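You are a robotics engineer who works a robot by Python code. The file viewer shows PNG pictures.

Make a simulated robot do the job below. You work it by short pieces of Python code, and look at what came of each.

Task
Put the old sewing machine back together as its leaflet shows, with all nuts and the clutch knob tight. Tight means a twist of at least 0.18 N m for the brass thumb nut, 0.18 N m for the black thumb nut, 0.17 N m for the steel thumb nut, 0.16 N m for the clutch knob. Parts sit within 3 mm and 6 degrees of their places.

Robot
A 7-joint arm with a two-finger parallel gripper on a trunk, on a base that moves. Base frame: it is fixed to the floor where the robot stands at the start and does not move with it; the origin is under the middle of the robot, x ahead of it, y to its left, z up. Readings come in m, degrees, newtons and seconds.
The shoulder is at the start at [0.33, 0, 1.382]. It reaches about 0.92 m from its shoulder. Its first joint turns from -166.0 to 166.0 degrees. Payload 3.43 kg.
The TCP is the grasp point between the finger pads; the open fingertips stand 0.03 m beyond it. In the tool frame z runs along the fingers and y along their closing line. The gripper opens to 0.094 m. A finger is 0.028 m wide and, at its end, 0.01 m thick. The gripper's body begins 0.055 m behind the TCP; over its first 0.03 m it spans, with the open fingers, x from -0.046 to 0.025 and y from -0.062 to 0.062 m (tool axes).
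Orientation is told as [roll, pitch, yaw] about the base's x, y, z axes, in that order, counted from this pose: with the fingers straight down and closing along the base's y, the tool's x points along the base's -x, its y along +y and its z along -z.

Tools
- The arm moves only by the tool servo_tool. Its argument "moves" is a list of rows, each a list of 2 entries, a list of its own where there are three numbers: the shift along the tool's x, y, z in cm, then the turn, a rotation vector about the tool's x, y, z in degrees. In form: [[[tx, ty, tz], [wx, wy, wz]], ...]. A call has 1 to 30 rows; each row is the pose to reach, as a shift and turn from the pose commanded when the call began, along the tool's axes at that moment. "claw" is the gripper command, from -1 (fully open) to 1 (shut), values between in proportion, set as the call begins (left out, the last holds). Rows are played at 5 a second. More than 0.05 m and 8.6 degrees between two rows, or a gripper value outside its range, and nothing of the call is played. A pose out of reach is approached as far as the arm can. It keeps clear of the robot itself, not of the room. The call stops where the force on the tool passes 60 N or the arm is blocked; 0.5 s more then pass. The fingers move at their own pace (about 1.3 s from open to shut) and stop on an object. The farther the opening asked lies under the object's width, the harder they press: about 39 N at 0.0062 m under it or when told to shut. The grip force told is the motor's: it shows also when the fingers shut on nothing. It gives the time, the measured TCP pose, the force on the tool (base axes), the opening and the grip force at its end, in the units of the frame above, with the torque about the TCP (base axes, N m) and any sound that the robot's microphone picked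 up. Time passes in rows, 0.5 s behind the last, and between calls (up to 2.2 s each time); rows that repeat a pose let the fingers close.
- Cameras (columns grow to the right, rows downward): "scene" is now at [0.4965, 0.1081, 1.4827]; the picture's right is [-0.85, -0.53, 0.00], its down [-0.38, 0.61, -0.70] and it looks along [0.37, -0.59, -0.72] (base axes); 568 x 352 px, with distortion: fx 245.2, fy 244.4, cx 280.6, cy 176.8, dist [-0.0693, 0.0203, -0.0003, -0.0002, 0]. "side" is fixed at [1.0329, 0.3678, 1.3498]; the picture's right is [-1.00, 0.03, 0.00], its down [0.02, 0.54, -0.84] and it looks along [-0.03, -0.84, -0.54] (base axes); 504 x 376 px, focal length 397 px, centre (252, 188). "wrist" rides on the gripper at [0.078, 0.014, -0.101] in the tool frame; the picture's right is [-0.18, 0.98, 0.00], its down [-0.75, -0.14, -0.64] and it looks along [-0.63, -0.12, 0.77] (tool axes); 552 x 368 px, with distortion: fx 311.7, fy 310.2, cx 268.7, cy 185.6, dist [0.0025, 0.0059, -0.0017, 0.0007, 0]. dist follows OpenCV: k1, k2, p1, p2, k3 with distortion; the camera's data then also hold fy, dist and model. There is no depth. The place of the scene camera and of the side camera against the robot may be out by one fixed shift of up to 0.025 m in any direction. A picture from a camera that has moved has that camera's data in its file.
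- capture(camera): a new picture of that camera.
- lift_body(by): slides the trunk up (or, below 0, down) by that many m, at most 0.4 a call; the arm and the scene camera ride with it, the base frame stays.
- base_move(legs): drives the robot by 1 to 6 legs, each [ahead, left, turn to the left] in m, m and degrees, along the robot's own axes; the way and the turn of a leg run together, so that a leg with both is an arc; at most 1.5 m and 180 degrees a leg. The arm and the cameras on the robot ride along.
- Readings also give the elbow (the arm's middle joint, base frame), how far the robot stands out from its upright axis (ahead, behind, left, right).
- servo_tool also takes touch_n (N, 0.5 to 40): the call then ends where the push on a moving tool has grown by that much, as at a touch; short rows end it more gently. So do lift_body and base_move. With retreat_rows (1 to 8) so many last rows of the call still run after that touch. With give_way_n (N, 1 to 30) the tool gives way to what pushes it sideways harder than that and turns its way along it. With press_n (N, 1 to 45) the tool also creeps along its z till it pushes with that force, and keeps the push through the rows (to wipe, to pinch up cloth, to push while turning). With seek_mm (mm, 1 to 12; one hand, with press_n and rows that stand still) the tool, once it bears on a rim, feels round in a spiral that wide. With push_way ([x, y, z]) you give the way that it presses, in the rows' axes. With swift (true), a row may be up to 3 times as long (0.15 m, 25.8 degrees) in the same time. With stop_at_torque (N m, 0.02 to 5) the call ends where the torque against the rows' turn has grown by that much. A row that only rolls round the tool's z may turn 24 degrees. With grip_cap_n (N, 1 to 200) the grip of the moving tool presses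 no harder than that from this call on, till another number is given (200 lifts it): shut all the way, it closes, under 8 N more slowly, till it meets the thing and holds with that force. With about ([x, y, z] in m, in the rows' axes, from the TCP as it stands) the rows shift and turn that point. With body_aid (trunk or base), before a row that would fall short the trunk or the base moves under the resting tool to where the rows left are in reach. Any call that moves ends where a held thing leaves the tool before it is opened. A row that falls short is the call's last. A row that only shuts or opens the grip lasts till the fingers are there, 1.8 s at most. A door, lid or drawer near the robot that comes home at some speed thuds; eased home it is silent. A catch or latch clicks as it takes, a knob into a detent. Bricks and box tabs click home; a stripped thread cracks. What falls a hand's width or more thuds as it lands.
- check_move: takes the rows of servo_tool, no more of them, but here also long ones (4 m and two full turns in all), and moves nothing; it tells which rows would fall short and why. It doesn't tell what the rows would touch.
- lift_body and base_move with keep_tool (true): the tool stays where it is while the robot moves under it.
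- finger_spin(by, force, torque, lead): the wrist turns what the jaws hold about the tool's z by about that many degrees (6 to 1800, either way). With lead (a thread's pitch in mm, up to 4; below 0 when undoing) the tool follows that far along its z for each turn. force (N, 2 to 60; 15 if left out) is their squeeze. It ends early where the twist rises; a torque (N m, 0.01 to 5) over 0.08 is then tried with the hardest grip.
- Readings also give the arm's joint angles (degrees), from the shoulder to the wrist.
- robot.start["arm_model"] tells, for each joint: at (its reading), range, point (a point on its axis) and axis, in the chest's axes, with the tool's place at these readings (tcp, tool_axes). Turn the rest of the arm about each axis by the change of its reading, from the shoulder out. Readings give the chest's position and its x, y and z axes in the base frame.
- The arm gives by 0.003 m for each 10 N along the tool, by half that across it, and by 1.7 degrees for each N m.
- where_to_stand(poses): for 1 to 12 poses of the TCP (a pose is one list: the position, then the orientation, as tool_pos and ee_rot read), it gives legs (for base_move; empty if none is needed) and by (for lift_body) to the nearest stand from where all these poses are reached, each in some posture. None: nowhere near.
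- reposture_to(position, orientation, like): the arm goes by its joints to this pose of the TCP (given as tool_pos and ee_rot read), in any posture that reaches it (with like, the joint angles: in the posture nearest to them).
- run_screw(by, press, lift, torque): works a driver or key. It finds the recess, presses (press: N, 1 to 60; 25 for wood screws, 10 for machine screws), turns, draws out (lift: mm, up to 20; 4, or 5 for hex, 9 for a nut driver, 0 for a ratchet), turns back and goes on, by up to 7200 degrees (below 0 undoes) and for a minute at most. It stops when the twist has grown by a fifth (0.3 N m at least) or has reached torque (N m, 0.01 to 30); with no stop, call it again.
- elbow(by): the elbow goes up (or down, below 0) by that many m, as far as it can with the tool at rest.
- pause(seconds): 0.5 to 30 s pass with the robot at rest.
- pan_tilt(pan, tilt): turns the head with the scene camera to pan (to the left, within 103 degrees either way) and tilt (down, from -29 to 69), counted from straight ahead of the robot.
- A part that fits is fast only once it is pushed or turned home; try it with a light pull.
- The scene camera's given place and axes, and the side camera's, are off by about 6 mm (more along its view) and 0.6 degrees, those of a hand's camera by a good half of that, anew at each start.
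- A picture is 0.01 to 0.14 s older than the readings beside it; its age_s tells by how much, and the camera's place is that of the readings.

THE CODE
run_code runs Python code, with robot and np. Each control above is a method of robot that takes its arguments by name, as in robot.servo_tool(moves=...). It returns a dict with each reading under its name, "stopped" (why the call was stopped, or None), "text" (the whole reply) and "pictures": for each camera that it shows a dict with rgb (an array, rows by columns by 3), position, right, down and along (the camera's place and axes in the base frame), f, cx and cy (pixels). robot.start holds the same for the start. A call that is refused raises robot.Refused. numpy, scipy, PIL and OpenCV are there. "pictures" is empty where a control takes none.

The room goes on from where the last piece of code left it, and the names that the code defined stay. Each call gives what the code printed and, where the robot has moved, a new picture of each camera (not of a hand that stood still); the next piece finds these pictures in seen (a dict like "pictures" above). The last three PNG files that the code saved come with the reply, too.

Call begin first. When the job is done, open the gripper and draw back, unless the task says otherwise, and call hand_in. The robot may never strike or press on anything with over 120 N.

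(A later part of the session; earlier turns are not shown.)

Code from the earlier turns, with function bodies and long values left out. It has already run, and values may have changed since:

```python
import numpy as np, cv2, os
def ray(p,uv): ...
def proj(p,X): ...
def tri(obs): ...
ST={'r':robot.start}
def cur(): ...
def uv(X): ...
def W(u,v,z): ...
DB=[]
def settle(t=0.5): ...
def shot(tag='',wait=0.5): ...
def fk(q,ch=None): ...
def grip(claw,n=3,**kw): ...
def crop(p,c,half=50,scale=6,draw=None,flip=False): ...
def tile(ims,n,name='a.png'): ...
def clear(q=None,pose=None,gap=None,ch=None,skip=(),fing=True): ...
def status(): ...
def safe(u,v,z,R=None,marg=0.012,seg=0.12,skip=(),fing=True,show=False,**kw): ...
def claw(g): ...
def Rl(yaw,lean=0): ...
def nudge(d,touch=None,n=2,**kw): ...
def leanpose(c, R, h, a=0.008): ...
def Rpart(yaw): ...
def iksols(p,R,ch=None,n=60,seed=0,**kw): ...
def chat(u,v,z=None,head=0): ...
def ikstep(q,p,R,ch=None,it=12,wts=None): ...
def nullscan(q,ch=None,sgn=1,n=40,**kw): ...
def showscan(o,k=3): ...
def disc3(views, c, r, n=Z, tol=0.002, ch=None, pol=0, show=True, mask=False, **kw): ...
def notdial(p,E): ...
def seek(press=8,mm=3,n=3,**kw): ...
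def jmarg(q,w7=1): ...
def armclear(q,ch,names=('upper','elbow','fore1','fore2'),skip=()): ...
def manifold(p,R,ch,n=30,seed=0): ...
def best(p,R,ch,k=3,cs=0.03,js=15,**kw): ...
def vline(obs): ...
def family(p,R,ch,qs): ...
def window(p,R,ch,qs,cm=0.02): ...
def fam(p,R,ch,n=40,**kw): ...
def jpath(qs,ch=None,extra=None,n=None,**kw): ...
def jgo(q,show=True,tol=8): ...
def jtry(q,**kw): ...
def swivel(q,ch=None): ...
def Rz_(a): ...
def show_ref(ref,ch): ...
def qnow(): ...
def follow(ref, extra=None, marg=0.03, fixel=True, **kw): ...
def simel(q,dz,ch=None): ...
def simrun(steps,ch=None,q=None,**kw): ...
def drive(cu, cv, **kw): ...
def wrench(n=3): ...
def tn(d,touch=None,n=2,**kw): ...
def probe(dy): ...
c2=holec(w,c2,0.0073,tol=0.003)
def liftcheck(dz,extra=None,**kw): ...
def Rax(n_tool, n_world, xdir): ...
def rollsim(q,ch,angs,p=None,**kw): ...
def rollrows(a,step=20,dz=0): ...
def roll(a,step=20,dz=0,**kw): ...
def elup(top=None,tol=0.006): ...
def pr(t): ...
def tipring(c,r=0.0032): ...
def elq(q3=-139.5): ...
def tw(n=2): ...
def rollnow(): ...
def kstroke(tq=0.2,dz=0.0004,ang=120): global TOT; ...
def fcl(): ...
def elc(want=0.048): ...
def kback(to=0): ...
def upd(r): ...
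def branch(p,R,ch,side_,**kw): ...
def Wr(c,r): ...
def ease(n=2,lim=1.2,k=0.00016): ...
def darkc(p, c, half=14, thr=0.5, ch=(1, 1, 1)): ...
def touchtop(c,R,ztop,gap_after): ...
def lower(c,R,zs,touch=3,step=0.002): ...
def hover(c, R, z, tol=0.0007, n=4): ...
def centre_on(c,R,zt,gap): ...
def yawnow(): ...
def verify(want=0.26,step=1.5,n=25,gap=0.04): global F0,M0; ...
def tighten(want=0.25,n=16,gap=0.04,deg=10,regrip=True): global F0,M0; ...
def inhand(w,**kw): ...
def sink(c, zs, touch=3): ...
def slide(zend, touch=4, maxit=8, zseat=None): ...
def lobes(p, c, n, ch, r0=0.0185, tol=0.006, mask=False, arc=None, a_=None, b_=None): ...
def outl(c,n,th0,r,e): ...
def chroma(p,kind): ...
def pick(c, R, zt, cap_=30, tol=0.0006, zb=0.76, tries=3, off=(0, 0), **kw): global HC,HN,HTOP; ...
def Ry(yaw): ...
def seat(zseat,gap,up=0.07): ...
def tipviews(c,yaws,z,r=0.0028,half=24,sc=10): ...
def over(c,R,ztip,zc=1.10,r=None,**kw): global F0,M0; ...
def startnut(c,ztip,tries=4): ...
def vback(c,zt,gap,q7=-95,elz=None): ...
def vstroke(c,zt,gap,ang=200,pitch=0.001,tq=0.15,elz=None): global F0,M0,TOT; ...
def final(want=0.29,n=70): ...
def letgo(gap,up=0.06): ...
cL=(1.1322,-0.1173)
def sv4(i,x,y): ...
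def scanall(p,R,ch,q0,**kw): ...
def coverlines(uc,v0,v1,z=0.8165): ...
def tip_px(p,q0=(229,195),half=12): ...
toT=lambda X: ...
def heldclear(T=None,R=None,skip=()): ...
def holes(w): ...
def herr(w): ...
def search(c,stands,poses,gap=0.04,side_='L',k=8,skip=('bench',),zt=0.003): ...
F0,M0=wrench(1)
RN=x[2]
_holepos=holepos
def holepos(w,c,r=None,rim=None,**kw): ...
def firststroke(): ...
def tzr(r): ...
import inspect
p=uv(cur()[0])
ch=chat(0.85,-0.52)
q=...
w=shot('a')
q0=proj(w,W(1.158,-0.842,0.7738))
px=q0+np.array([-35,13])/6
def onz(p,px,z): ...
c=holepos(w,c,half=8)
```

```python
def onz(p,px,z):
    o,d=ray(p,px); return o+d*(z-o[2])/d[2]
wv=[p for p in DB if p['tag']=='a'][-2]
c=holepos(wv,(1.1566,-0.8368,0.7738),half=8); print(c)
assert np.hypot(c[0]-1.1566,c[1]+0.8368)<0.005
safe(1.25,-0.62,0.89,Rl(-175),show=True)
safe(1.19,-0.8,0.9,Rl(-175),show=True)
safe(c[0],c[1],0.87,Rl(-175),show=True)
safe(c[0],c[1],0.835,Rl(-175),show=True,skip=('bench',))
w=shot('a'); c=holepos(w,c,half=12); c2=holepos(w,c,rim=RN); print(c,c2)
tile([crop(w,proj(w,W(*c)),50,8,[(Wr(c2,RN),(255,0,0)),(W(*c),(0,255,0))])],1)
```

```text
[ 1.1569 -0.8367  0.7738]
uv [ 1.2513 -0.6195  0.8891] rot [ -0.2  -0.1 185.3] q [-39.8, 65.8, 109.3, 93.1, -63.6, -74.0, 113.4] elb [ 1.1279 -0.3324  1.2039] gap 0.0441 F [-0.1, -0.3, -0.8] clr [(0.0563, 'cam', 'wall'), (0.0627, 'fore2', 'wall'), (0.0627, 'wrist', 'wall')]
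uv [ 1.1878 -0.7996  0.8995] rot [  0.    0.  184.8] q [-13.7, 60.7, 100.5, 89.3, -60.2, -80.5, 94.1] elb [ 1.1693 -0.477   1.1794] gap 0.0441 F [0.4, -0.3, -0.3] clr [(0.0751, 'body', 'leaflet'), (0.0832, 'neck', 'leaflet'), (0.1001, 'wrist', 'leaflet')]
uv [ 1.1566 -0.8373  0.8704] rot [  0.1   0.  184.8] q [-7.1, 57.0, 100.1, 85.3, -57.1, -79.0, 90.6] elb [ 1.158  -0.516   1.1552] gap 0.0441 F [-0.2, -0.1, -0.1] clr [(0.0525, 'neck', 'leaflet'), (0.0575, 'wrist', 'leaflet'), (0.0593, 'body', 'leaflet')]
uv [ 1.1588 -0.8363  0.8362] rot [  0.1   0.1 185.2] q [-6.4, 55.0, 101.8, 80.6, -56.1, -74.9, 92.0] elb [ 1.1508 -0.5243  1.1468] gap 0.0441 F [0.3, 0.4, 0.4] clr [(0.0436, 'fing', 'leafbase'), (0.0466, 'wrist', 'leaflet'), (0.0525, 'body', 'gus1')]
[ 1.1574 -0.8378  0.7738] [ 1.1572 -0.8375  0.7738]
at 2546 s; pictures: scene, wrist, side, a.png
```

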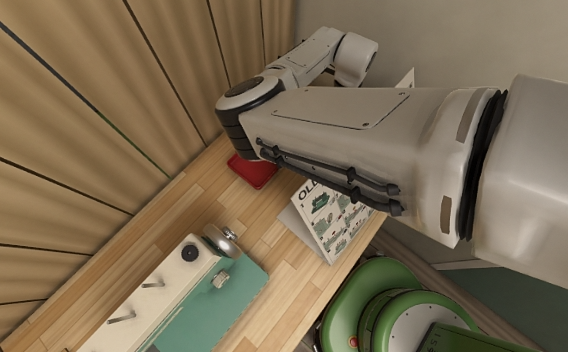

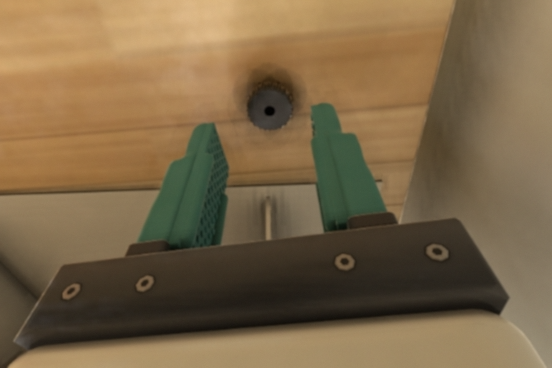

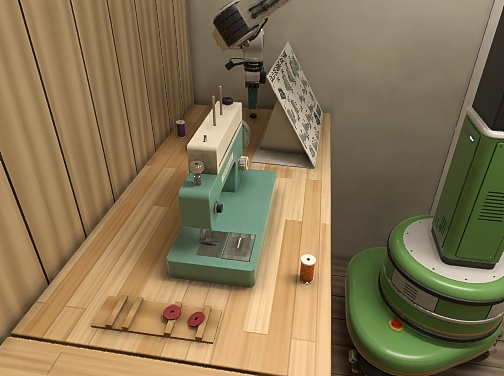

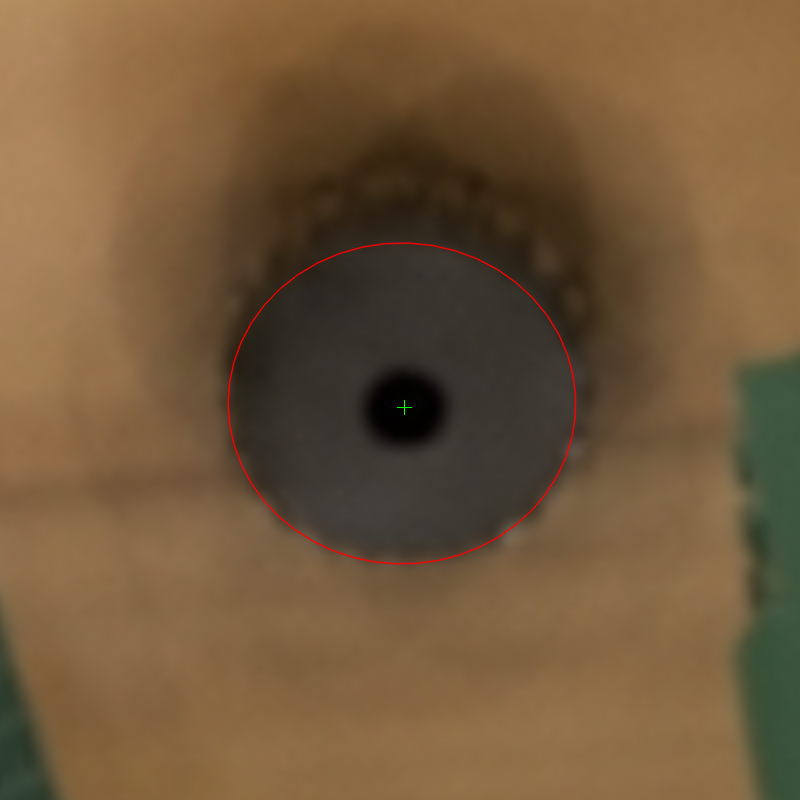

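```python
wg,c=pick((1.1573,-0.8376,0.7738),Rl(-175),0.7930,cap_=39,rim=RN); status()
tile([crop(wg,proj(wg,W(*c)),60,7,[(Wr(c,RN),(255,0,0)),(W(*c),(0,255,0))])],1)
```

```text
centre [ 1.1573 -0.8376  0.7738]
  tool [-0.0001 -0.0002  0.0177] dz 0.0015
  tool [ 0.     -0.001   0.0197] dz -0.0005
gap 0.0252 grip 39.3 HC [-0.0002  0.0002  0.033 ] HN [ 0.0016  0.0004 -1.    ] F [-0.54, -0.32, 1.02]
uv [ 1.1578 -0.8387  0.7928] rot [ -0.1   0.1 184.8] q [-4.1, 51.5, 101.9, 73.2, -54.2, -70.4, 95.4] elb [ 1.136  -0.5356  1.1307] gap 0.0252 F [0.0, 0.7, 0.7] clr [(0.0027, 'fing', 'bench'), (0.0383, 'body', 'gus1'), (0.0465, 'elbow', 'leaflet')]
at 2553 s; pictures: scene, wrist, side, a.png
```

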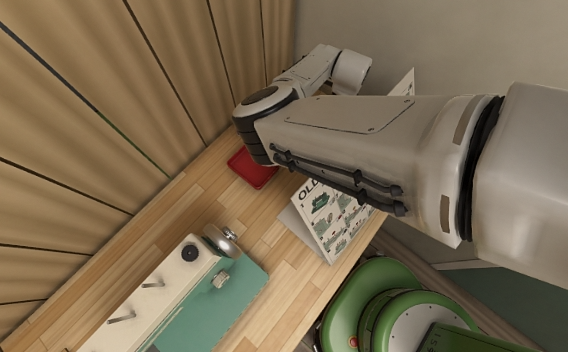

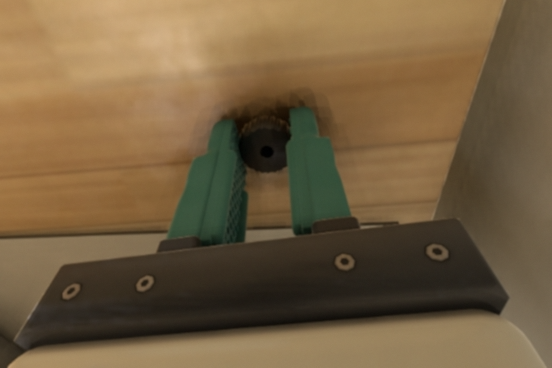

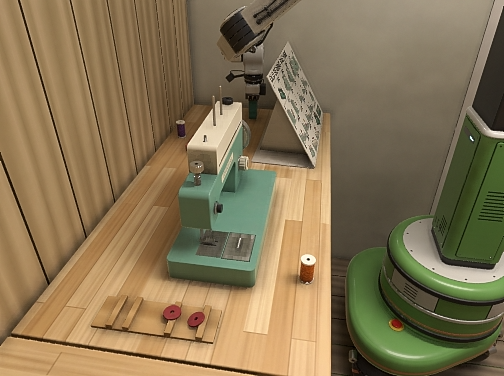

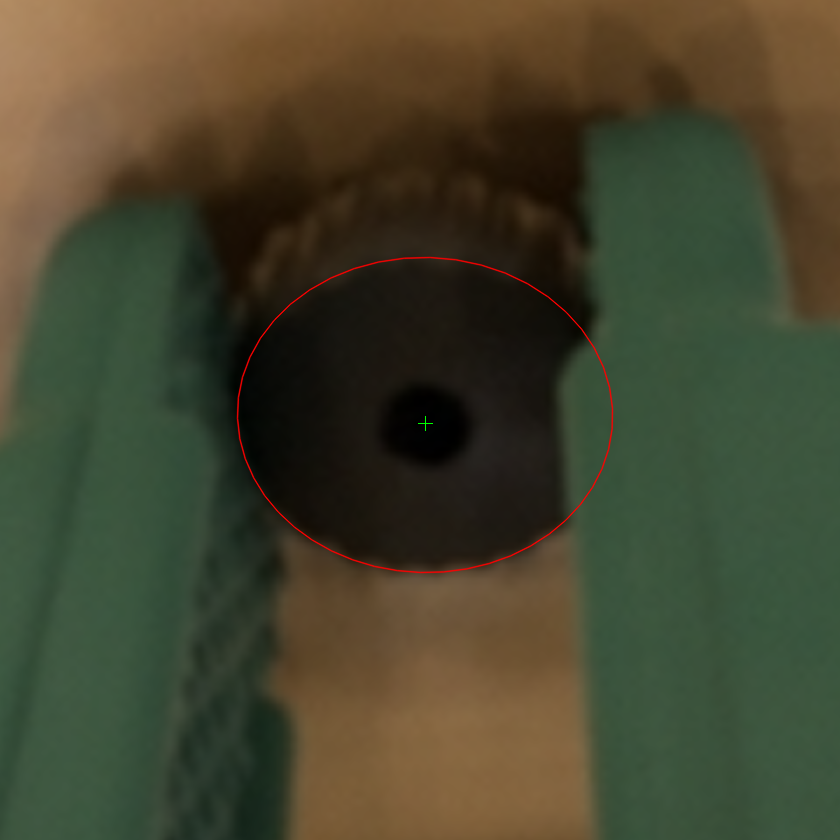

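```python
nudge((0.003,0,0.03),n=4); safe(1.17,-0.82,0.95,Rl(-175),show=True)
safe(1.19,-0.75,1.05,Rl(-175)); safe(1.21,-0.6,1.14,Rl(-165)); safe(1.21,-0.5,1.18,Rl(-150),show=True)
ch=chat(0.72,-0.24); q=qnow(); print(uv(fk(q,ch)[0]), clear(q,ch=ch)[:3])
q=simrun([(1.13,-0.15,1.16,Rl(-100)),(1.132,-0.117,1.13,Rl(0)),(1.132,-0.117,1.12,Rl(80)),(1.132,-0.117,1.055,Rl(80)),(1.132,-0.117,1.04,Rl(-10)),(1.132,-0.117,1.04,Rl(-120))],ch,q)
```

```text
uv [ 1.1692 -0.8177  0.9491] rot [  0.1  -0.6 185.5] q [-11.6, 63.0, 96.8, 94.6, -63.0, -86.0, 88.9] elb [ 1.1787 -0.4901  1.1912] gap 0.0252 F [0.0, -0.3, 0.4] clr [(0.0562, 'body', 'leaflet'), (0.0787, 'neck', 'leaflet'), (0.0868, 'fing', 'leaflet')]
uv [ 1.2105 -0.5019  1.1785] rot [   0.1   -0.2 -150.1] q [-61.0, 81.3, 81.3, 119.2, -86.7, -101.7, 92.7] elb [ 1.061  -0.214   1.3195] gap 0.0252 F [-0.6, 0.8, 0.5] clr [(0.1012, 'cam', 'wall'), (0.1047, 'fore2', 'wall'), (0.1047, 'wrist', 'wall')]
[ 1.0821 -0.2226  1.1811] [(0.085, 'fing', 'pin2'), (0.1641, 'body', 'pin2'), (0.2003, 'cam', 'pin1')]
   (1.13, -0.15, 1.16) [ -66.   79.   82.  108.  -82. -101.   60.] 0.0 (0.0625, 'fing', 'pin1') [0.9004 0.0797 1.3058] (0.218, 'fore2', 'wall')
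   (1.132, -0.117, 1.13) [ -70.   71.   78.  106.  -74. -106.  -32.] 0.0001 (0.0529, 'fing', 'pin1') [0.8772 0.0776 1.2552] (0.2248, 'fore2', 'wall')
   (1.132, -0.117, 1.12) [ -68.   62.   72.  106.  -66. -114. -108.] 0.0001 (0.0528, 'fing', 'pin1') [0.876  0.056  1.2068] (0.2284, 'fore2', 'wall')
   (1.132, -0.117, 1.055) [ -71.   57.   78.  105.  -59. -108. -105.] 0.0 (0.0107, 'fing', 'postL') [0.8566 0.0463 1.1754] (0.1832, 'fore2', 'pin1')
   (1.132, -0.117, 1.04) [-72.  68.  90. 103. -68. -95. -20.] 0.0001 (0.0032, 'fing', 'cover') [0.8628 0.0744 1.2305] (0.1759, 'fore2', 'pin1')
   (1.132, -0.117, 1.04) [-70.  78.  99. 102. -76. -84.  86.] 0.0001 (0.0032, 'fing', 'cover') [0.8769 0.0881 1.2891] (0.1793, 'fore2', 'pin1')
at 2561 s; pictures: scene, wrist, side
```

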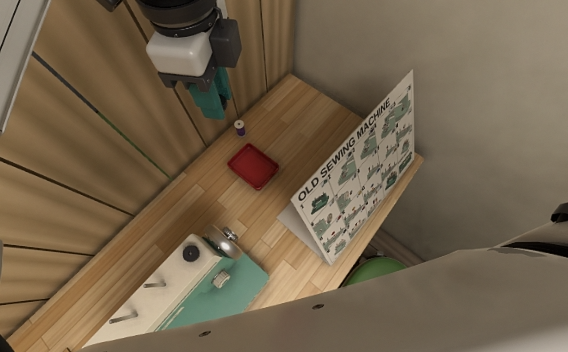

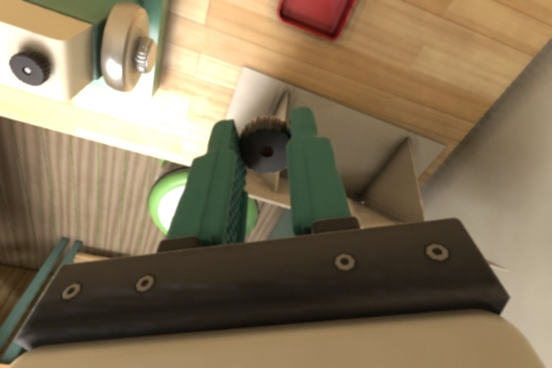

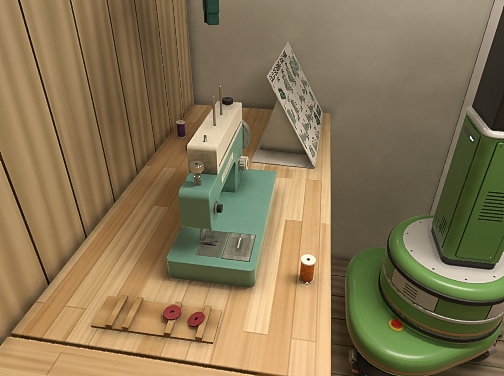

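```python
drive(0.72,-0.24); status()
safe(1.13,-0.13,1.16,Rl(-100),show=True)
vs,f_=tipviews((cL[0],cL[1],1.0197),[-100,-10,80],1.105); status()
```

```text
drive None [0.3358, -0.3153, -11.2] [ 0.7194 -0.2426  1.3704] (0.0808, 'fing', 'pin2')
uv [ 1.0812 -0.2264  1.1798] rot [   0.    -0.2 -150. ] q [-61.0, 81.4, 81.3, 119.2, -86.8, -101.8, 92.7] elb [0.9339 0.0644 1.3204] gap 0.0252 F [0.0, 0.0, -0.4] clr [(0.0834, 'fing', 'pin2'), (0.1629, 'body', 'pin2'), (0.1989, 'cam', 'pin1')]
uv [ 1.1297 -0.1303  1.1596] rot [   0.    -0.1 -100.3] q [-69.2, 80.3, 82.7, 107.1, -82.8, -99.7, 63.6] elb [0.8853 0.0855 1.3134] gap 0.0252 F [0.6, -0.7, -0.4] clr [(0.0735, 'fing', 'pin1'), (0.147, 'body', 'pin1'), (0.1841, 'neck', 'pin1')]
uv [ 1.1317 -0.1172  1.106 ] rot [ 0.1  0.  80. ] q [-71.0, 74.7, 85.9, 105.2, -76.2, -97.9, -112.7] elb [0.8727 0.083  1.2767] gap 0.0252 F [0.1, 0.3, 0.4] clr [(0.0572, 'fing', 'postL'), (0.1013, 'body', 'pin1'), (0.1266, 'cam', 'pin1')]
at 2576 s; pictures: scene, wrist, side, a.png
```

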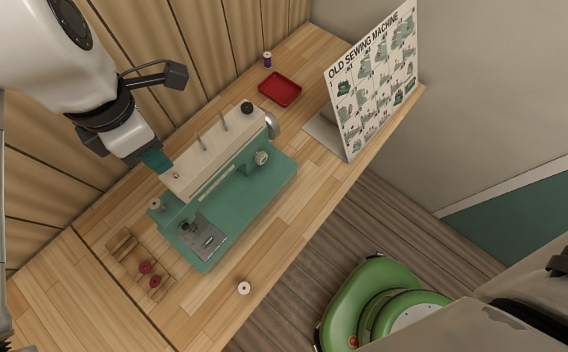

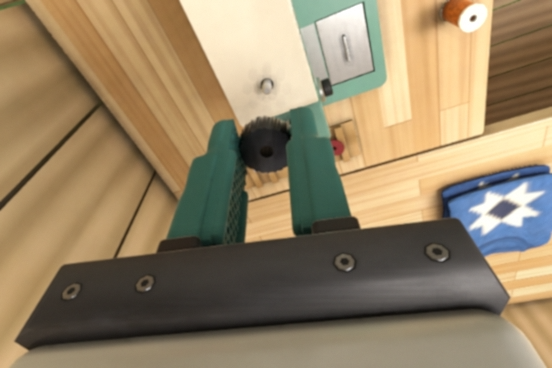

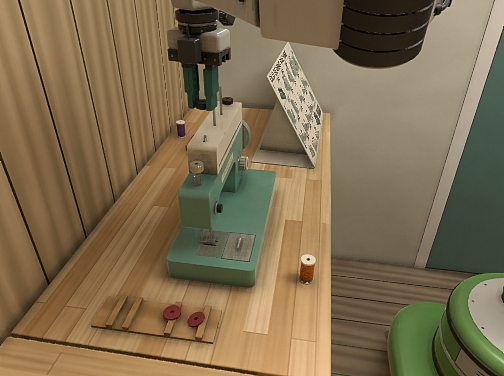

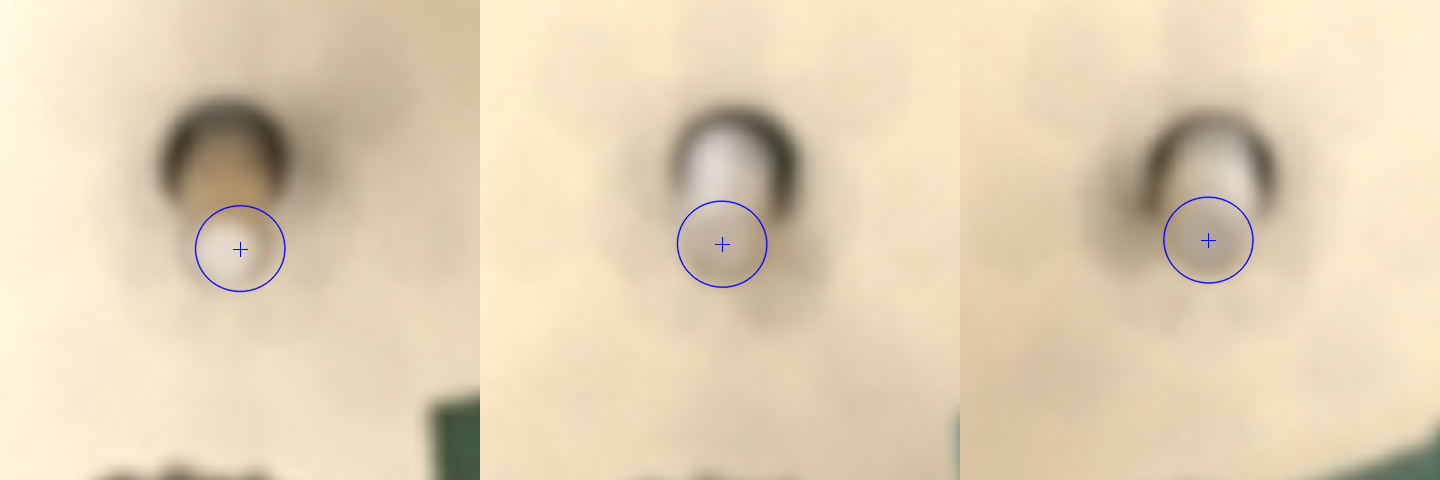

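```python
X,e=tri([f_(0,226,250),f_(1,722-480,246),f_(2,1211-960,243)]) if False else (None,None)
```

```text
at 2576 s; pictures: none, as the robot has not moved
```

```python
X,e=tri([f_(0,226,250),f_(1,722,246),f_(2,1211,243)]); print(uv(X),e)
cP=uv(X)[:2]; assert np.hypot(cP[0]-cL[0],cP[1]-cL[1])<0.002
RS=Ry(80); over(cP,RS,1.0197,zc=1.10,rim=RN); ok=startnut(cP,1.0197); print(ok); status()
```

```text
[ 1.1318 -0.1171  1.0204] [0.739  0.4062 0.3988]
in hand [-0.   0.2  0. ] held [ 1.1318 -0.1147  1.04  ]
held [ 1.1332 -0.1171  1.0243]
   [ 1.1322 -0.1168  1.0194] True (array([-0.5, -1.3,  1. ]), -0.02, array([-0.02,  0.  ,  0.02]))
  retry [ 1.1326 -0.1162  1.0206]
   [ 1.1322 -0.1177  1.0116] True (array([-0.4, -0.4,  1.4]), 0.01, array([-0.06, -0.01, -0.01]))
True
uv [ 1.1318 -0.1184  1.0441] rot [ 0.2  0.1 79.9] q [-71.7, 69.7, 91.0, 102.8, -70.0, -93.7, -110.6] elb [0.8637 0.0731 1.2409] gap 0.0247 F [0.6, -0.5, 1.0] clr [(0.0062, 'fing', 'postL'), (0.0537, 'body', 'pin1'), (0.0672, 'cam', 'pin1')]
at 2588 s; pictures: scene, wrist, side
```

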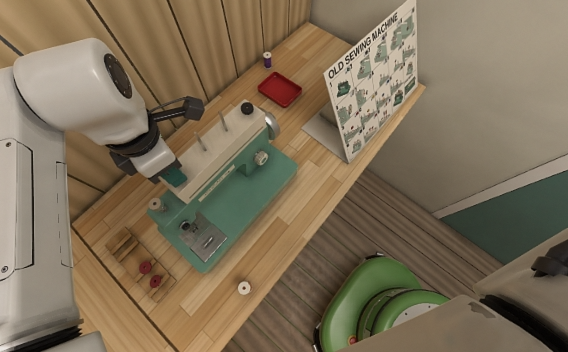

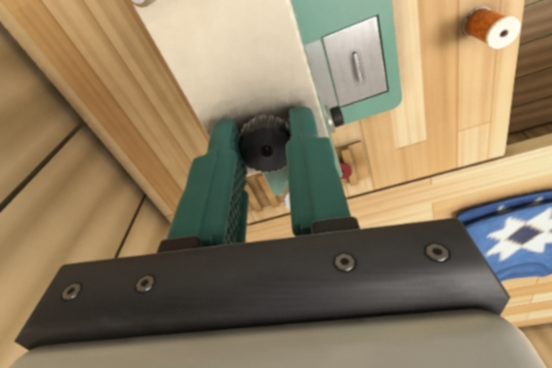

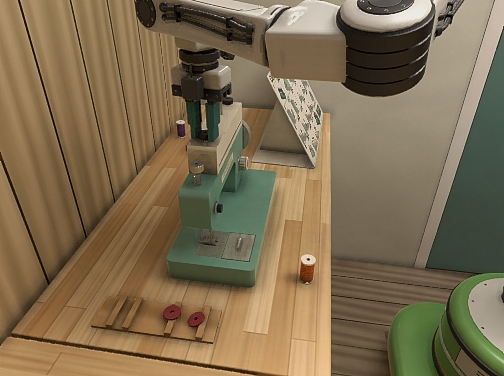

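```python
ok=firststroke(); print(ok); TOT=180
```

```text
None
[ 1.1315 -0.1182  1.0112] (array([-1.3,  0.2,  4.5]), -0.005, array([ 0.  , -0.02,  0.01])) [-70.   80.  100.3 102.2 -78.1 -82.4  66.4]
pull [-0.4 -0.3 -5. ] 9.999999999998899e-05
(array([-2.1, -0.7, -2.3]), -0.02, array([ 0.02, -0.13,  0.02]))
uv [ 1.1308 -0.1185  1.044 ] rot [ -0.2   0.1 -99.9] q [-70.1, 80.0, 100.2, 102.4, -77.9, -82.4, 65.9] elb [0.8794 0.0875 1.3012] gap 0.0242 F [-2.7, -0.6, -1.5] clr [(0.0049, 'fing', 'postL'), (0.0409, 'body', 'pin1'), (0.0841, 'neck', 'pin1')]
True
at 2596 s; pictures: scene, wrist, side
```

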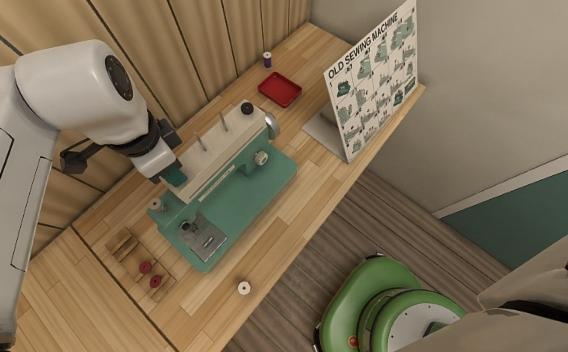

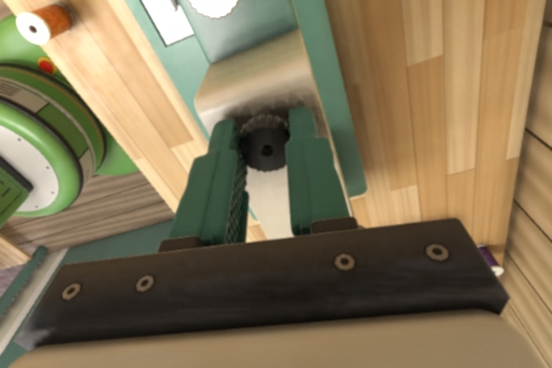

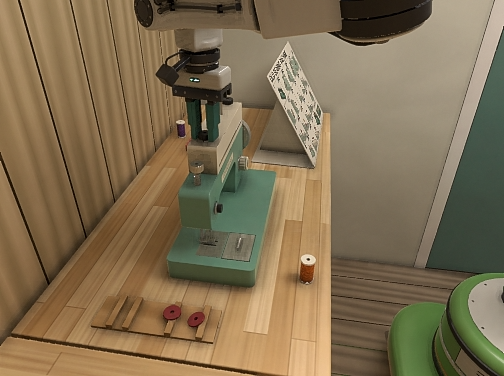

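```python
cA=(1.1318,-0.1175)
for i in range(9):
    zt=max(1.0400,1.0440-(TOT-180)/360*0.001)
    s=vstroke(cA,zt,0.04,elz=1.22)
    if s: print(s); break
status()
```

```text
turn 200 tot 380 z 1.0435 F [ 1.6 -0.3  0.2] [-1.3 -0.4  0.1] tz -0.01 gap 0.0243 q7 91.9 elb 1.313 
turn 200 tot 580 z 1.0423 F [ 1.3 -0.6  0.1] [1.9 2.2 1.3] tz -0.02 gap 0.0256 q7 89.9 elb 1.313 
turn 200 tot 781 z 1.0417 F [ 0.8  0.5 -0.4] [-1.1 -3.7  1.5] tz -0.04 gap 0.024 q7 90.2 elb 1.309 
turn 200 tot 981 z 1.0418 F [-0.4 -0.6  1.2] [1.9 2.1 1.4] tz -0.03 gap 0.0256 q7 89.5 elb 1.309 
turn 200 tot 1181 z 1.0404 F [-2.4  1.  -0.1] [2.5 2.8 0. ] tz -0.001 gap 0.0245 q7 90.3 elb 1.311 
turn 200 tot 1381 z 1.0391 F [-1.7 -0.2 -0.1] [ 3.5  1.5 -0.5] tz -0.07 gap 0.0255 q7 90.4 elb 1.313 
turn 74 tot 1455 z 1.0398 F [ 1.8 -0.6  0.1] [0.  0.8 1. ] tz -0.081 gap 0.0246 q7 -33.0 elb 1.258 STOP
stopped in row 7: the torque grew by the amount asked; the commanded pose is now the measured one
uv [ 1.132  -0.1183  1.0398] rot [0.1 0.5 1.2] q [-71.2, 72.8, 94.5, 102.3, -72.3, -90.0, -33.0] elb [0.8676 0.0793 1.2612] gap 0.0246 F [0.8, 0.4, 0.4] clr [(0.0028, 'fing', 'cover'), (0.0309, 'body', 'pin1'), (0.0794, 'neck', 'pin1')]
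at 2674 s; pictures: scene, wrist, side
```

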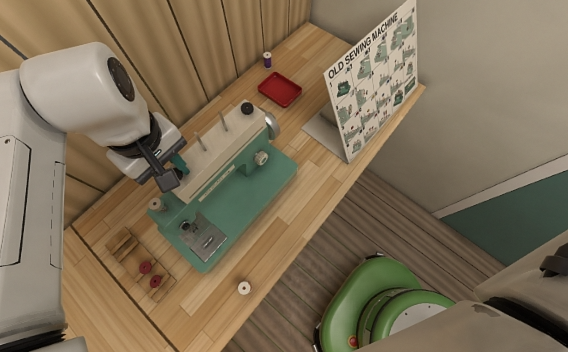

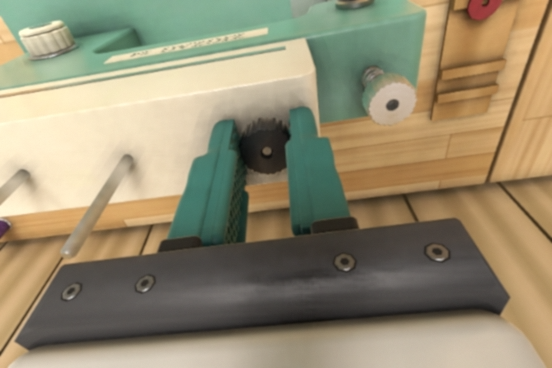

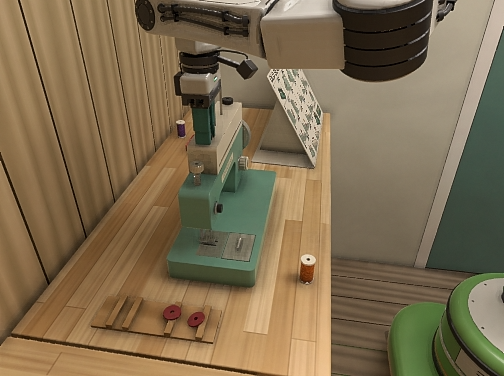

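```python
final(0.27,n=24); status()
```

```text
[(0.6, -0.19, -0.07, 0.0246), (1.2, -0.24, -0.07, 0.0245), (3.9, -0.18, -0.05, 0.0242), (6.3, -0.19, -0.08, 0.0241), (8.8, -0.2, -0.07, 0.0241), (11.1, -0.2, -0.06, 0.0241), (13.5, -0.22, -0.07, 0.0241), (15.6, -0.15, -0.07, 0.0241), (18.3, -0.21, -0.07, 0.0242), (20.6, -0.23, -0.08, 0.0242), (23.0, -0.21, -0.04, 0.0242), (25.5, -0.26, -0.07, 0.0242), (27.8, -0.23, -0.1, 0.0242), (30.3, -0.26, -0.1, 0.0242), (32.6, -0.26, -0.1, 0.0242), (34.8, -0.29, -0.11, 0.0242), (37.4, -0.28, -0.1, 0.0242), (39.9, -0.28, -0.07, 0.0242), (42.2, -0.25, -0.12, 0.0242), (44.6, -0.27, -0.1, 0.0242), (47.0, -0.3, -0.13, 0.0242), (49.4, -0.3, -0.13, 0.0242), (51.9, -0.27, -0.09, 0.0242), (54.2, -0.33, -0.11, 0.0242)]
uv [ 1.1322 -0.1178  1.0397] rot [ -0.1   0.5 -53. ] q [-70.4, 77.6, 98.5, 102.2, -75.9, -85.0, 19.6] elb [0.8748 0.0833 1.2853] gap 0.0242 F [2.4, 0.2, 1.5] clr [(0.0027, 'fing', 'cover'), (0.0397, 'body', 'pin1'), (0.0804, 'neck', 'pin1')]
at 2738 s; pictures: scene, wrist, side
```

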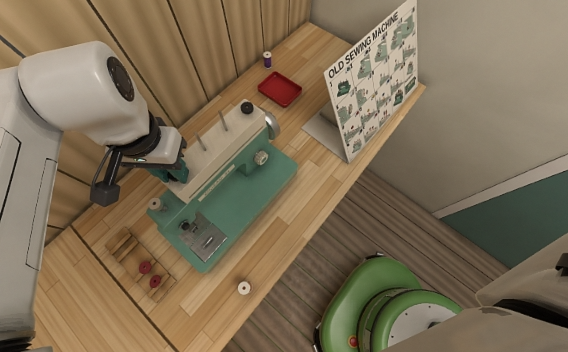

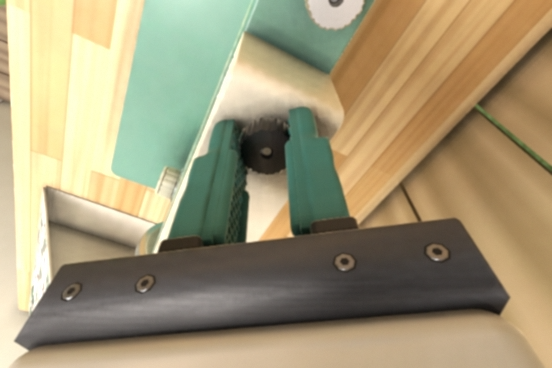

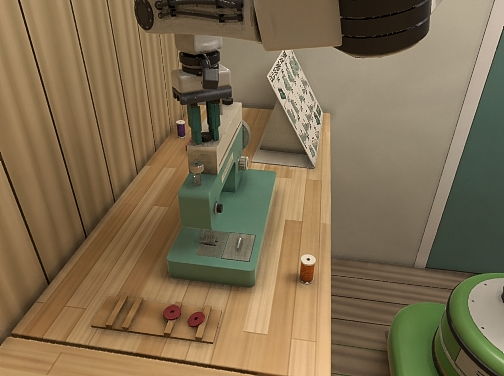

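```python
final(0.25,n=24); 
out=[]
for i in range(6):
    settle(1.5); out.append(tw(2)[1])
print(out); status()
```

```text
[(0.5, -0.21, -0.1, 0.0242), (1.2, -0.22, -0.12, 0.0242), (3.6, -0.33, -0.13, 0.0242), (6.0, -0.3, -0.11, 0.0242), (8.5, -0.3, -0.11, 0.0242), (11.0, -0.34, -0.13, 0.0242), (13.3, -0.24, -0.11, 0.0242), (15.7, -0.35, -0.13, 0.0242), (17.7, -0.41, -0.12, 0.0242), (20.3, -0.38, -0.14, 0.0242), (22.7, -0.42, -0.15, 0.0242), (25.3, -0.39, -0.16, 0.0242), (26.6, -0.44, -0.15, 0.0242), (28.0, -0.32, -0.13, 0.0242), (30.9, -0.41, -0.14, 0.0242), (32.9, -0.37, -0.12, 0.0242), (35.5, -0.37, -0.15, 0.0241), (37.1, -0.45, -0.06, 0.0241), (39.4, -0.43, -0.16, 0.0241), (40.7, -0.4, -0.12, 0.0241), (43.3, -0.41, -0.13, 0.0241), (45.7, -0.48, -0.15, 0.0241), (47.3, -0.28, -0.13, 0.0241), (49.5, -0.45, -0.15, 0.0241)]
[-0.123, -0.127, -0.102, -0.092, -0.116, -0.102]
uv [ 1.1328 -0.1172  1.0396] rot [  -0.8    0.3 -102.5] q [-69.4, 81.3, 101.6, 101.9, -78.8, -81.4, 68.2] elb [0.8792 0.0826 1.3073] gap 0.0239 F [6.3, 1.8, 0.1] clr [(0.0024, 'fing', 'cover'), (0.0377, 'body', 'pin1'), (0.0809, 'neck', 'pin1')]
at 2816 s; pictures: scene, wrist, side
```

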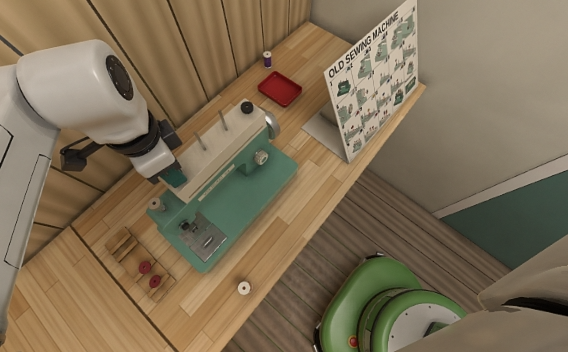

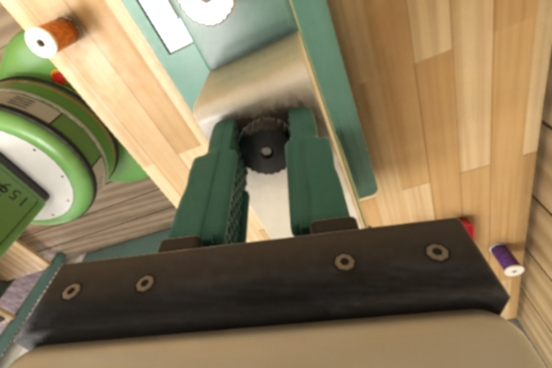

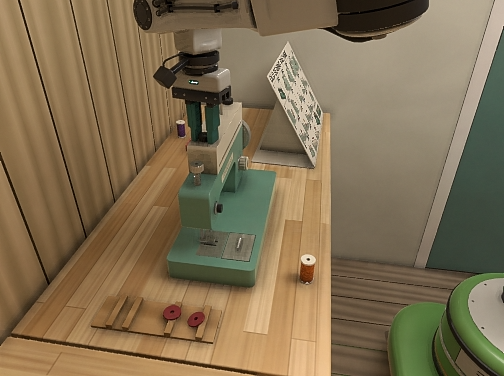

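```python
ease(3); print(tw(2))
def steps(ds,wait=0.8):
    y0=yawnow(); log=[]
    for d in ds:
        r=upd(robot.servo_tool(moves=[[[0,0,0],[0,0,d*k/3]] for k in range(1,4)])); m=float((np.array(r['moment'])-M0)@cur()[1][:,2]); settle(wait); F,tz,M=tw(2)
        log.append((round(float((y0-yawnow()+180)%360-180),1),round(m,2),round(tz,2),r['finger_gap']))
    print(log)
steps([-0.7,-0.7,-1.5,-2.4,-2.4,-2.4])
steps([0.7,0.7,1.5,2.4,2.4,2.4]); print(tw(2))
```

```text
(array([-1.1, -0.9,  0.9]), -0.132, array([ 0.14, -0.08,  0.13]))
[(-0.4, 0.1, -0.01, 0.0239), (-0.8, 0.07, 0.02, 0.0239), (-2.5, 0.32, 0.01, 0.0239), (-4.8, 0.3, 0.02, 0.0239), (-7.4, 0.33, -0.02, 0.0239), (-9.7, 0.33, 0.03, 0.0239)]
[(0.2, -0.18, -0.08, 0.0239), (1.1, -0.34, -0.1, 0.0239), (2.5, -0.37, -0.15, 0.0239), (5.0, -0.46, -0.08, 0.0239), (7.3, -0.42, -0.13, 0.0239), (9.9, -0.47, -0.11, 0.0239)]
(array([-1.2, -0.5,  0.9]), -0.11, array([-0.03, -0.13,  0.11]))
at 2851 s; pictures: scene, wrist, side
```

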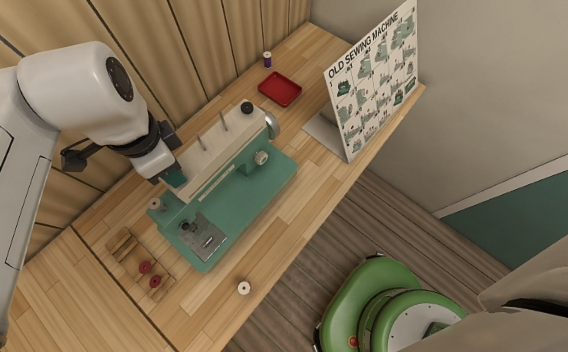

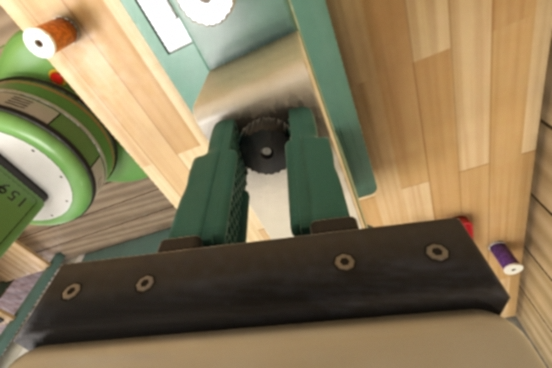

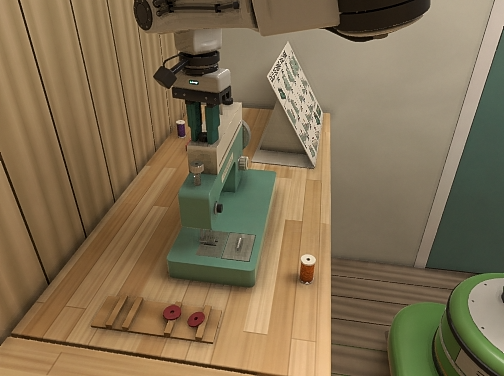

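```python
ws=[shot('k')]
for i in range(3):
    steps([2.2,2.2],wait=0.5); ws.append(shot('k'))
def enh(im,lo=0,hi=110): return np.clip((im.astype(float)-lo)/(hi-lo)*255,0,255).astype(np.uint8)
tile([enh(crop(p,(265,140),32,8)) for p in ws],2)
print(tw(2))
```

```text
[(1.9, -0.51, -0.17, 0.0239), (4.3, -0.47, -0.19, 0.0239)]
[(2.0, -0.43, -0.09, 0.0239), (4.6, -0.43, -0.14, 0.0239)]
[(1.9, -0.51, -0.14, 0.0239), (4.1, -0.45, -0.2, 0.0239)]
(array([-0.7, -0.7,  1.1]), -0.105, array([ 0.04, -0.06,  0.1 ]))
at 2869 s; pictures: scene, wrist, side, a.png
```

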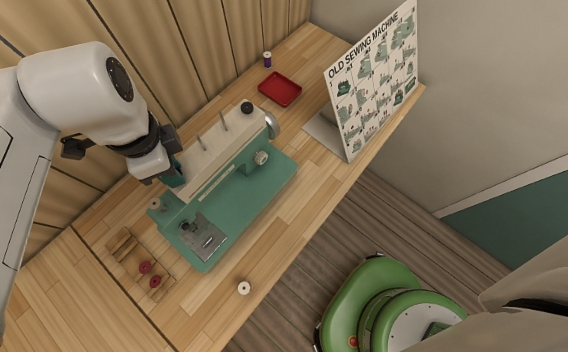

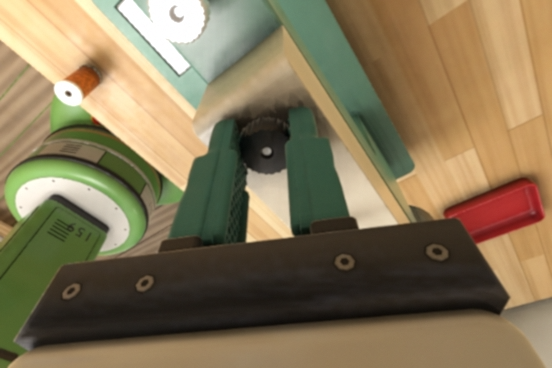

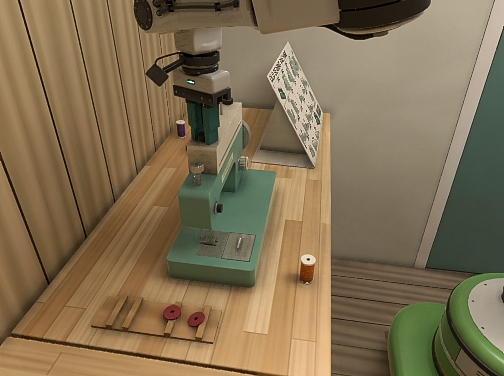

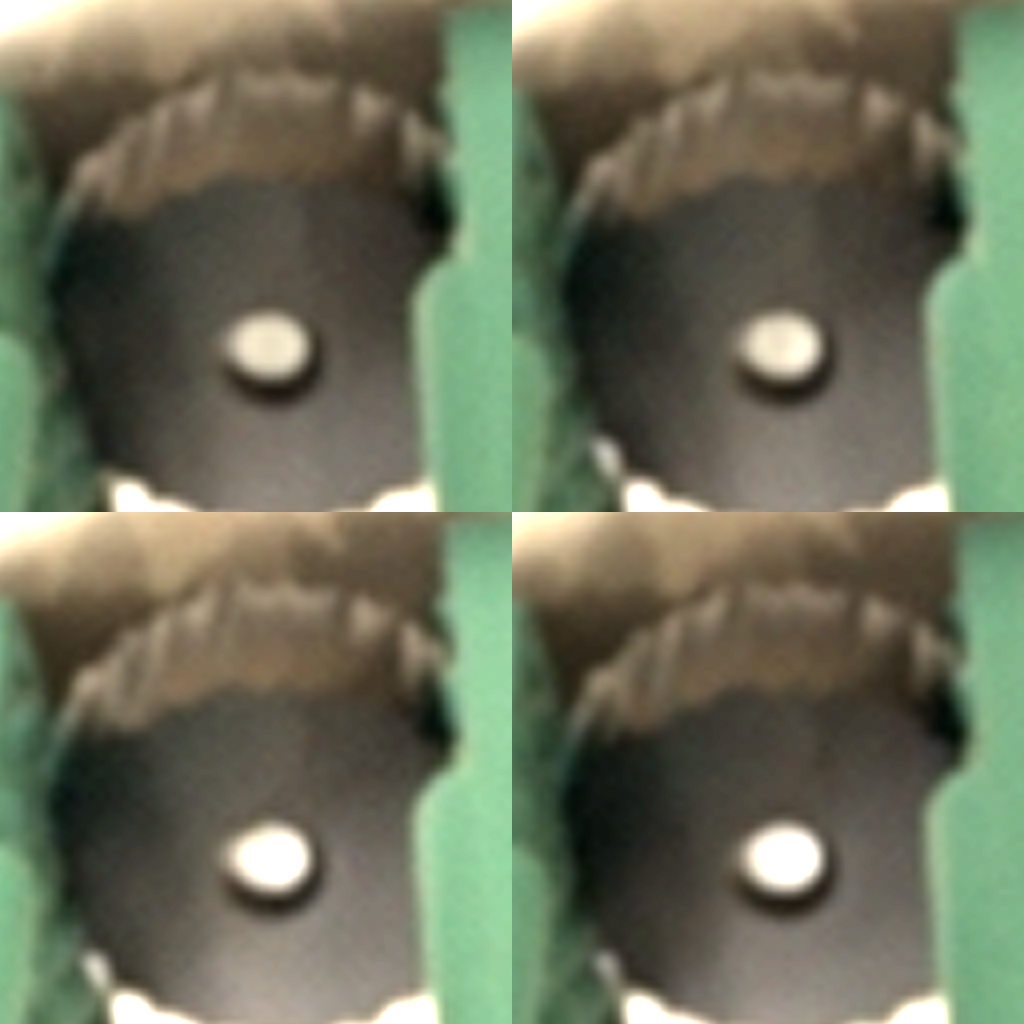

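```python
upd(robot.servo_tool(moves=[[[0,0,0],[0,0,-0.4]]]*2)); grip(claw(0.04),n=3); print('baseline drift',tw(3))
vback(cA,1.0400,0.04,elz=1.22); F0,M0=wrench(3)
r=grip(1,n=4,grip_cap_n=39); print(ease(2))
def final2(want=0.28,top=0.75,n=70,d=3.0):
    y0=yawnow(); log=[]; tz=0
    for i in range(n):
        if qnow()[6]>150: print('wrist end'); break
        dd=0.7 if i<2 else d if -tz<0.2 else 1.0
        r=upd(robot.servo_tool(moves=[[[0,0,0],[0,0,dd*k/4]] for k in range(1,5)],stop_at_torque=max(0.2,top+tz))); m=float((np.array(r['moment'])-M0)@cur()[1][:,2]); settle(0.8); F,tz,M=tw(2)
        log.append((round(float((y0-yawnow()+5)%360-5),1),round(m,2),round(tz,2),r['finger_gap']))
        if np.hypot(F[0],F[1])>4: ease(1)
        if -m>top or r['stopped']: print('top',r['stopped']); break
        if -tz>want:
            settle(3); F,tz,M=tw(3); log.append(('held',tz))
            if -tz>want-0.03: break
    print(log); return -tz
final2(n=30); status()
```

```text
baseline drift (array([-0.1, -0. , -0. ]), -0.027, array([-0.01, -0.02,  0.03]))
[-0.2  0.2 -0.1]
[(0.3, -0.08, -0.07, 0.0251), (1.3, -0.09, 0.04, 0.0251), (4.3, -0.08, 0.07, 0.0249), (7.2, -0.22, -0.05, 0.0242), (10.2, -0.37, -0.14, 0.0239), (13.1, -0.28, -0.09, 0.0239), (15.9, -0.36, -0.13, 0.0239), (19.0, -0.51, -0.14, 0.0239), (22.1, -0.38, -0.14, 0.0239), (24.9, -0.4, -0.16, 0.0239), (27.8, -0.36, -0.2, 0.0239), (30.9, -0.31, -0.1, 0.0239), (34.1, -0.39, -0.25, 0.0239), (35.0, -0.38, -0.12, 0.0239), (38.2, -0.35, -0.12, 0.0239), (41.1, -0.43, -0.09, 0.024), (44.0, -0.6, -0.13, 0.024), (47.0, -0.31, -0.14, 0.024), (50.1, -0.37, -0.16, 0.024), (52.9, -0.54, -0.2, 0.024), (53.9, -0.39, -0.17, 0.0239), (57.0, -0.5, -0.13, 0.024), (59.9, -0.52, -0.22, 0.024), (60.8, -0.47, -0.27, 0.024), (61.7, -0.34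, -0.21, 0.024), (62.4, -0.66, -0.54, 0.024), ('held', -0.468)]
uv [ 1.1327 -0.1178  1.0392] rot [ 0.6  0.1 12.5] q [-71.2, 71.7, 93.3, 102.4, -71.0, -91.3, -44.0] elb [0.8678 0.0789 1.2526] gap 0.024 F [-1.1, -1.0, 0.4] clr [(0.0021, 'fing', 'cover'), (0.029, 'body', 'pin1'), (0.0807, 'neck', 'pin1')]
at 2965 s; pictures: scene, wrist, side
```

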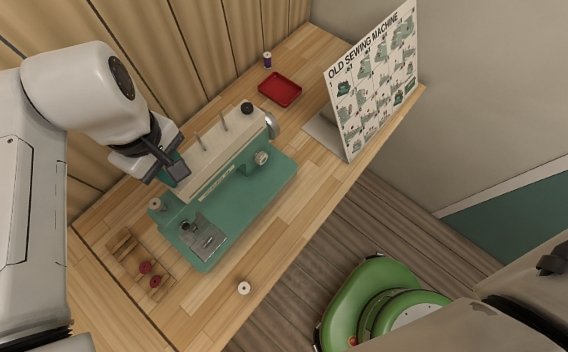

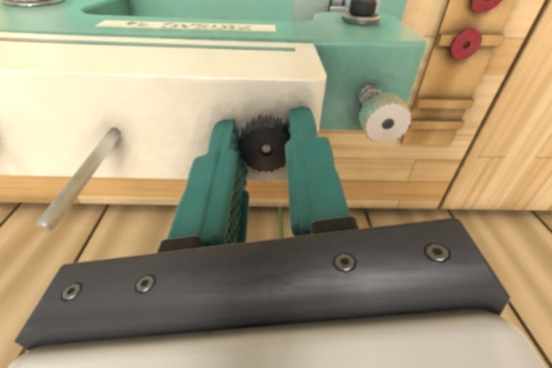

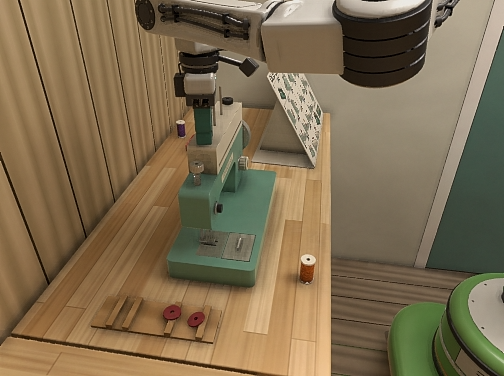

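```python
print(ST['r']['text'][-400:])
w=letgo(0.044,up=0.085); status()
q=simrun([(1.132,-0.315,1.135,Rl(12)),(1.132,-0.315,1.10,Rl(0)),(1.132,-0.315,1.04,Rl(0)),(1.132,-0.315,1.04,Rl(-60))])
```

```text
grip_force: 39.1
joint angles: [-71.2, 71.7, 93.3, 102.4, -71.0, -91.3, -44.0]
elbow: [0.8668, -0.089, 1.2526]
trunk travel left (down, up): [-0.567, 0.043]
robot x, y, heading: [0.336, -0.3158, -11.2]
stands out: [0.822, 0.45, 0.4, 0.332]
chest position: [0.6599, -0.3768, 1.3723]
chest axes: [[0.9812, -0.1931, -0.0001], [0.1931, 0.9812, -0.0001], [0.0001, 0.0, 1.0]]
head pan, tilt: [-49.9, 67.9]
uv [ 1.1307 -0.1184  1.1243] rot [ 0.4  0.6 11.9] q [-70.4, 78.7, 86.4, 105.3, -80.1, -97.1, -46.0] elb [0.8793 0.0854 1.3003] gap 0.0444 F [-0.6, -0.1, 0.6] clr [(0.045, 'fing', 'pin1'), (0.109, 'body', 'pin1'), (0.1553, 'neck', 'pin1')]
   (1.132, -0.315, 1.135) [-45.  78.  85. 108. -80. -99. -74.] 0.0 (0.0266, 'fing', 'pin1') [ 1.0038 -0.0139  1.2959] (0.1935, 'fore2', 'wall')
   (1.132, -0.315, 1.1) [-45.  76.  88. 107. -77. -96. -61.] 0.0 (0.0275, 'fing', 'pin2') [ 0.9992 -0.0135  1.2809] (0.1743, 'fore2', 'pin1')
   (1.132, -0.315, 1.04) [-46.  71.  94. 105. -71. -91. -59.] 0.0 (0.0032, 'fing', 'cover') [ 0.9898 -0.0167  1.2497] (0.1238, 'fore2', 'pin1')
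   (1.132, -0.315, 1.04) [-45.  77.  99. 105. -75. -85.  -1.] 0.0001 (0.0032, 'fing', 'cover') [ 1.0003 -0.0144  1.2823] (0.1336, 'fore2', 'pin2')
at 2969 s; pictures: scene, wrist, side
```

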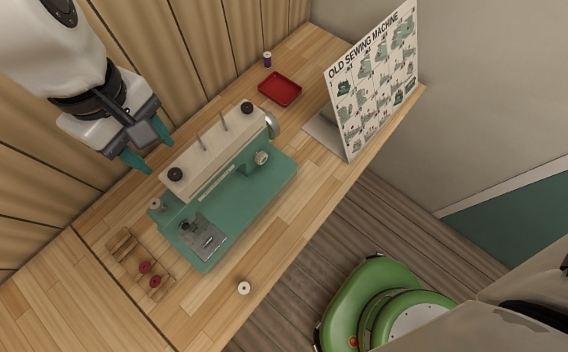

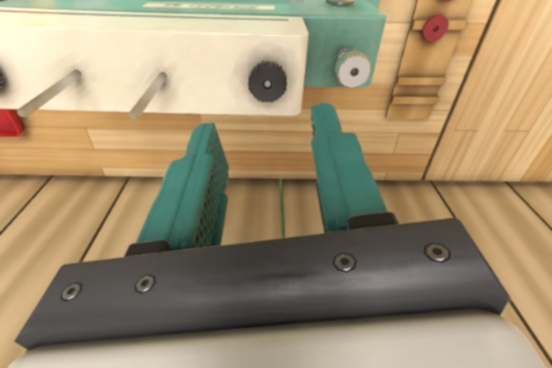

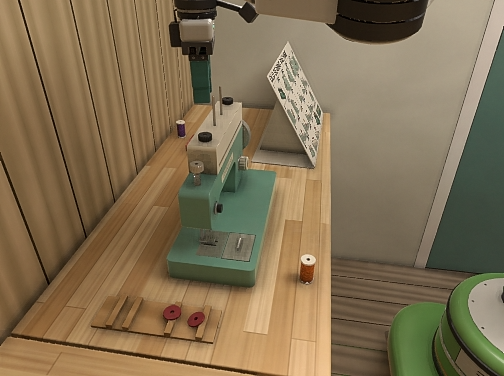

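```python
grip(claw(0.04),n=3)
safe(1.132,-0.13,1.14,Rl(10)); safe(1.132,-0.315,1.14,Rl(-20)); safe(1.132,-0.315,1.085,Rl(-20),show=True)
w=shot('a'); c=holepos(w,(1.1323,-0.3149,1.0205),rim=RN); print(c)
tile([crop(w,proj(w,W(*c)),40,8,[(Wr(c,RN),(255,0,0)),(W(*c),(0,255,0))])],1)
```

```text
uv [ 1.1316 -0.3146  1.0834] rot [  0.    0.3 -19.8] q [-45.6, 75.2, 90.8, 106.8, -75.9, -93.7, -41.2] elb [ 0.9975 -0.0121  1.2765] gap 0.0401 F [-0.3, -0.4, 0.8] clr [(0.0255, 'fing', 'pin2'), (0.0669, 'body', 'pin2'), (0.1103, 'neck', 'pin2')]
[ 1.1334 -0.3154  1.0205]
at 2974 s; pictures: scene, wrist, side, a.png
```

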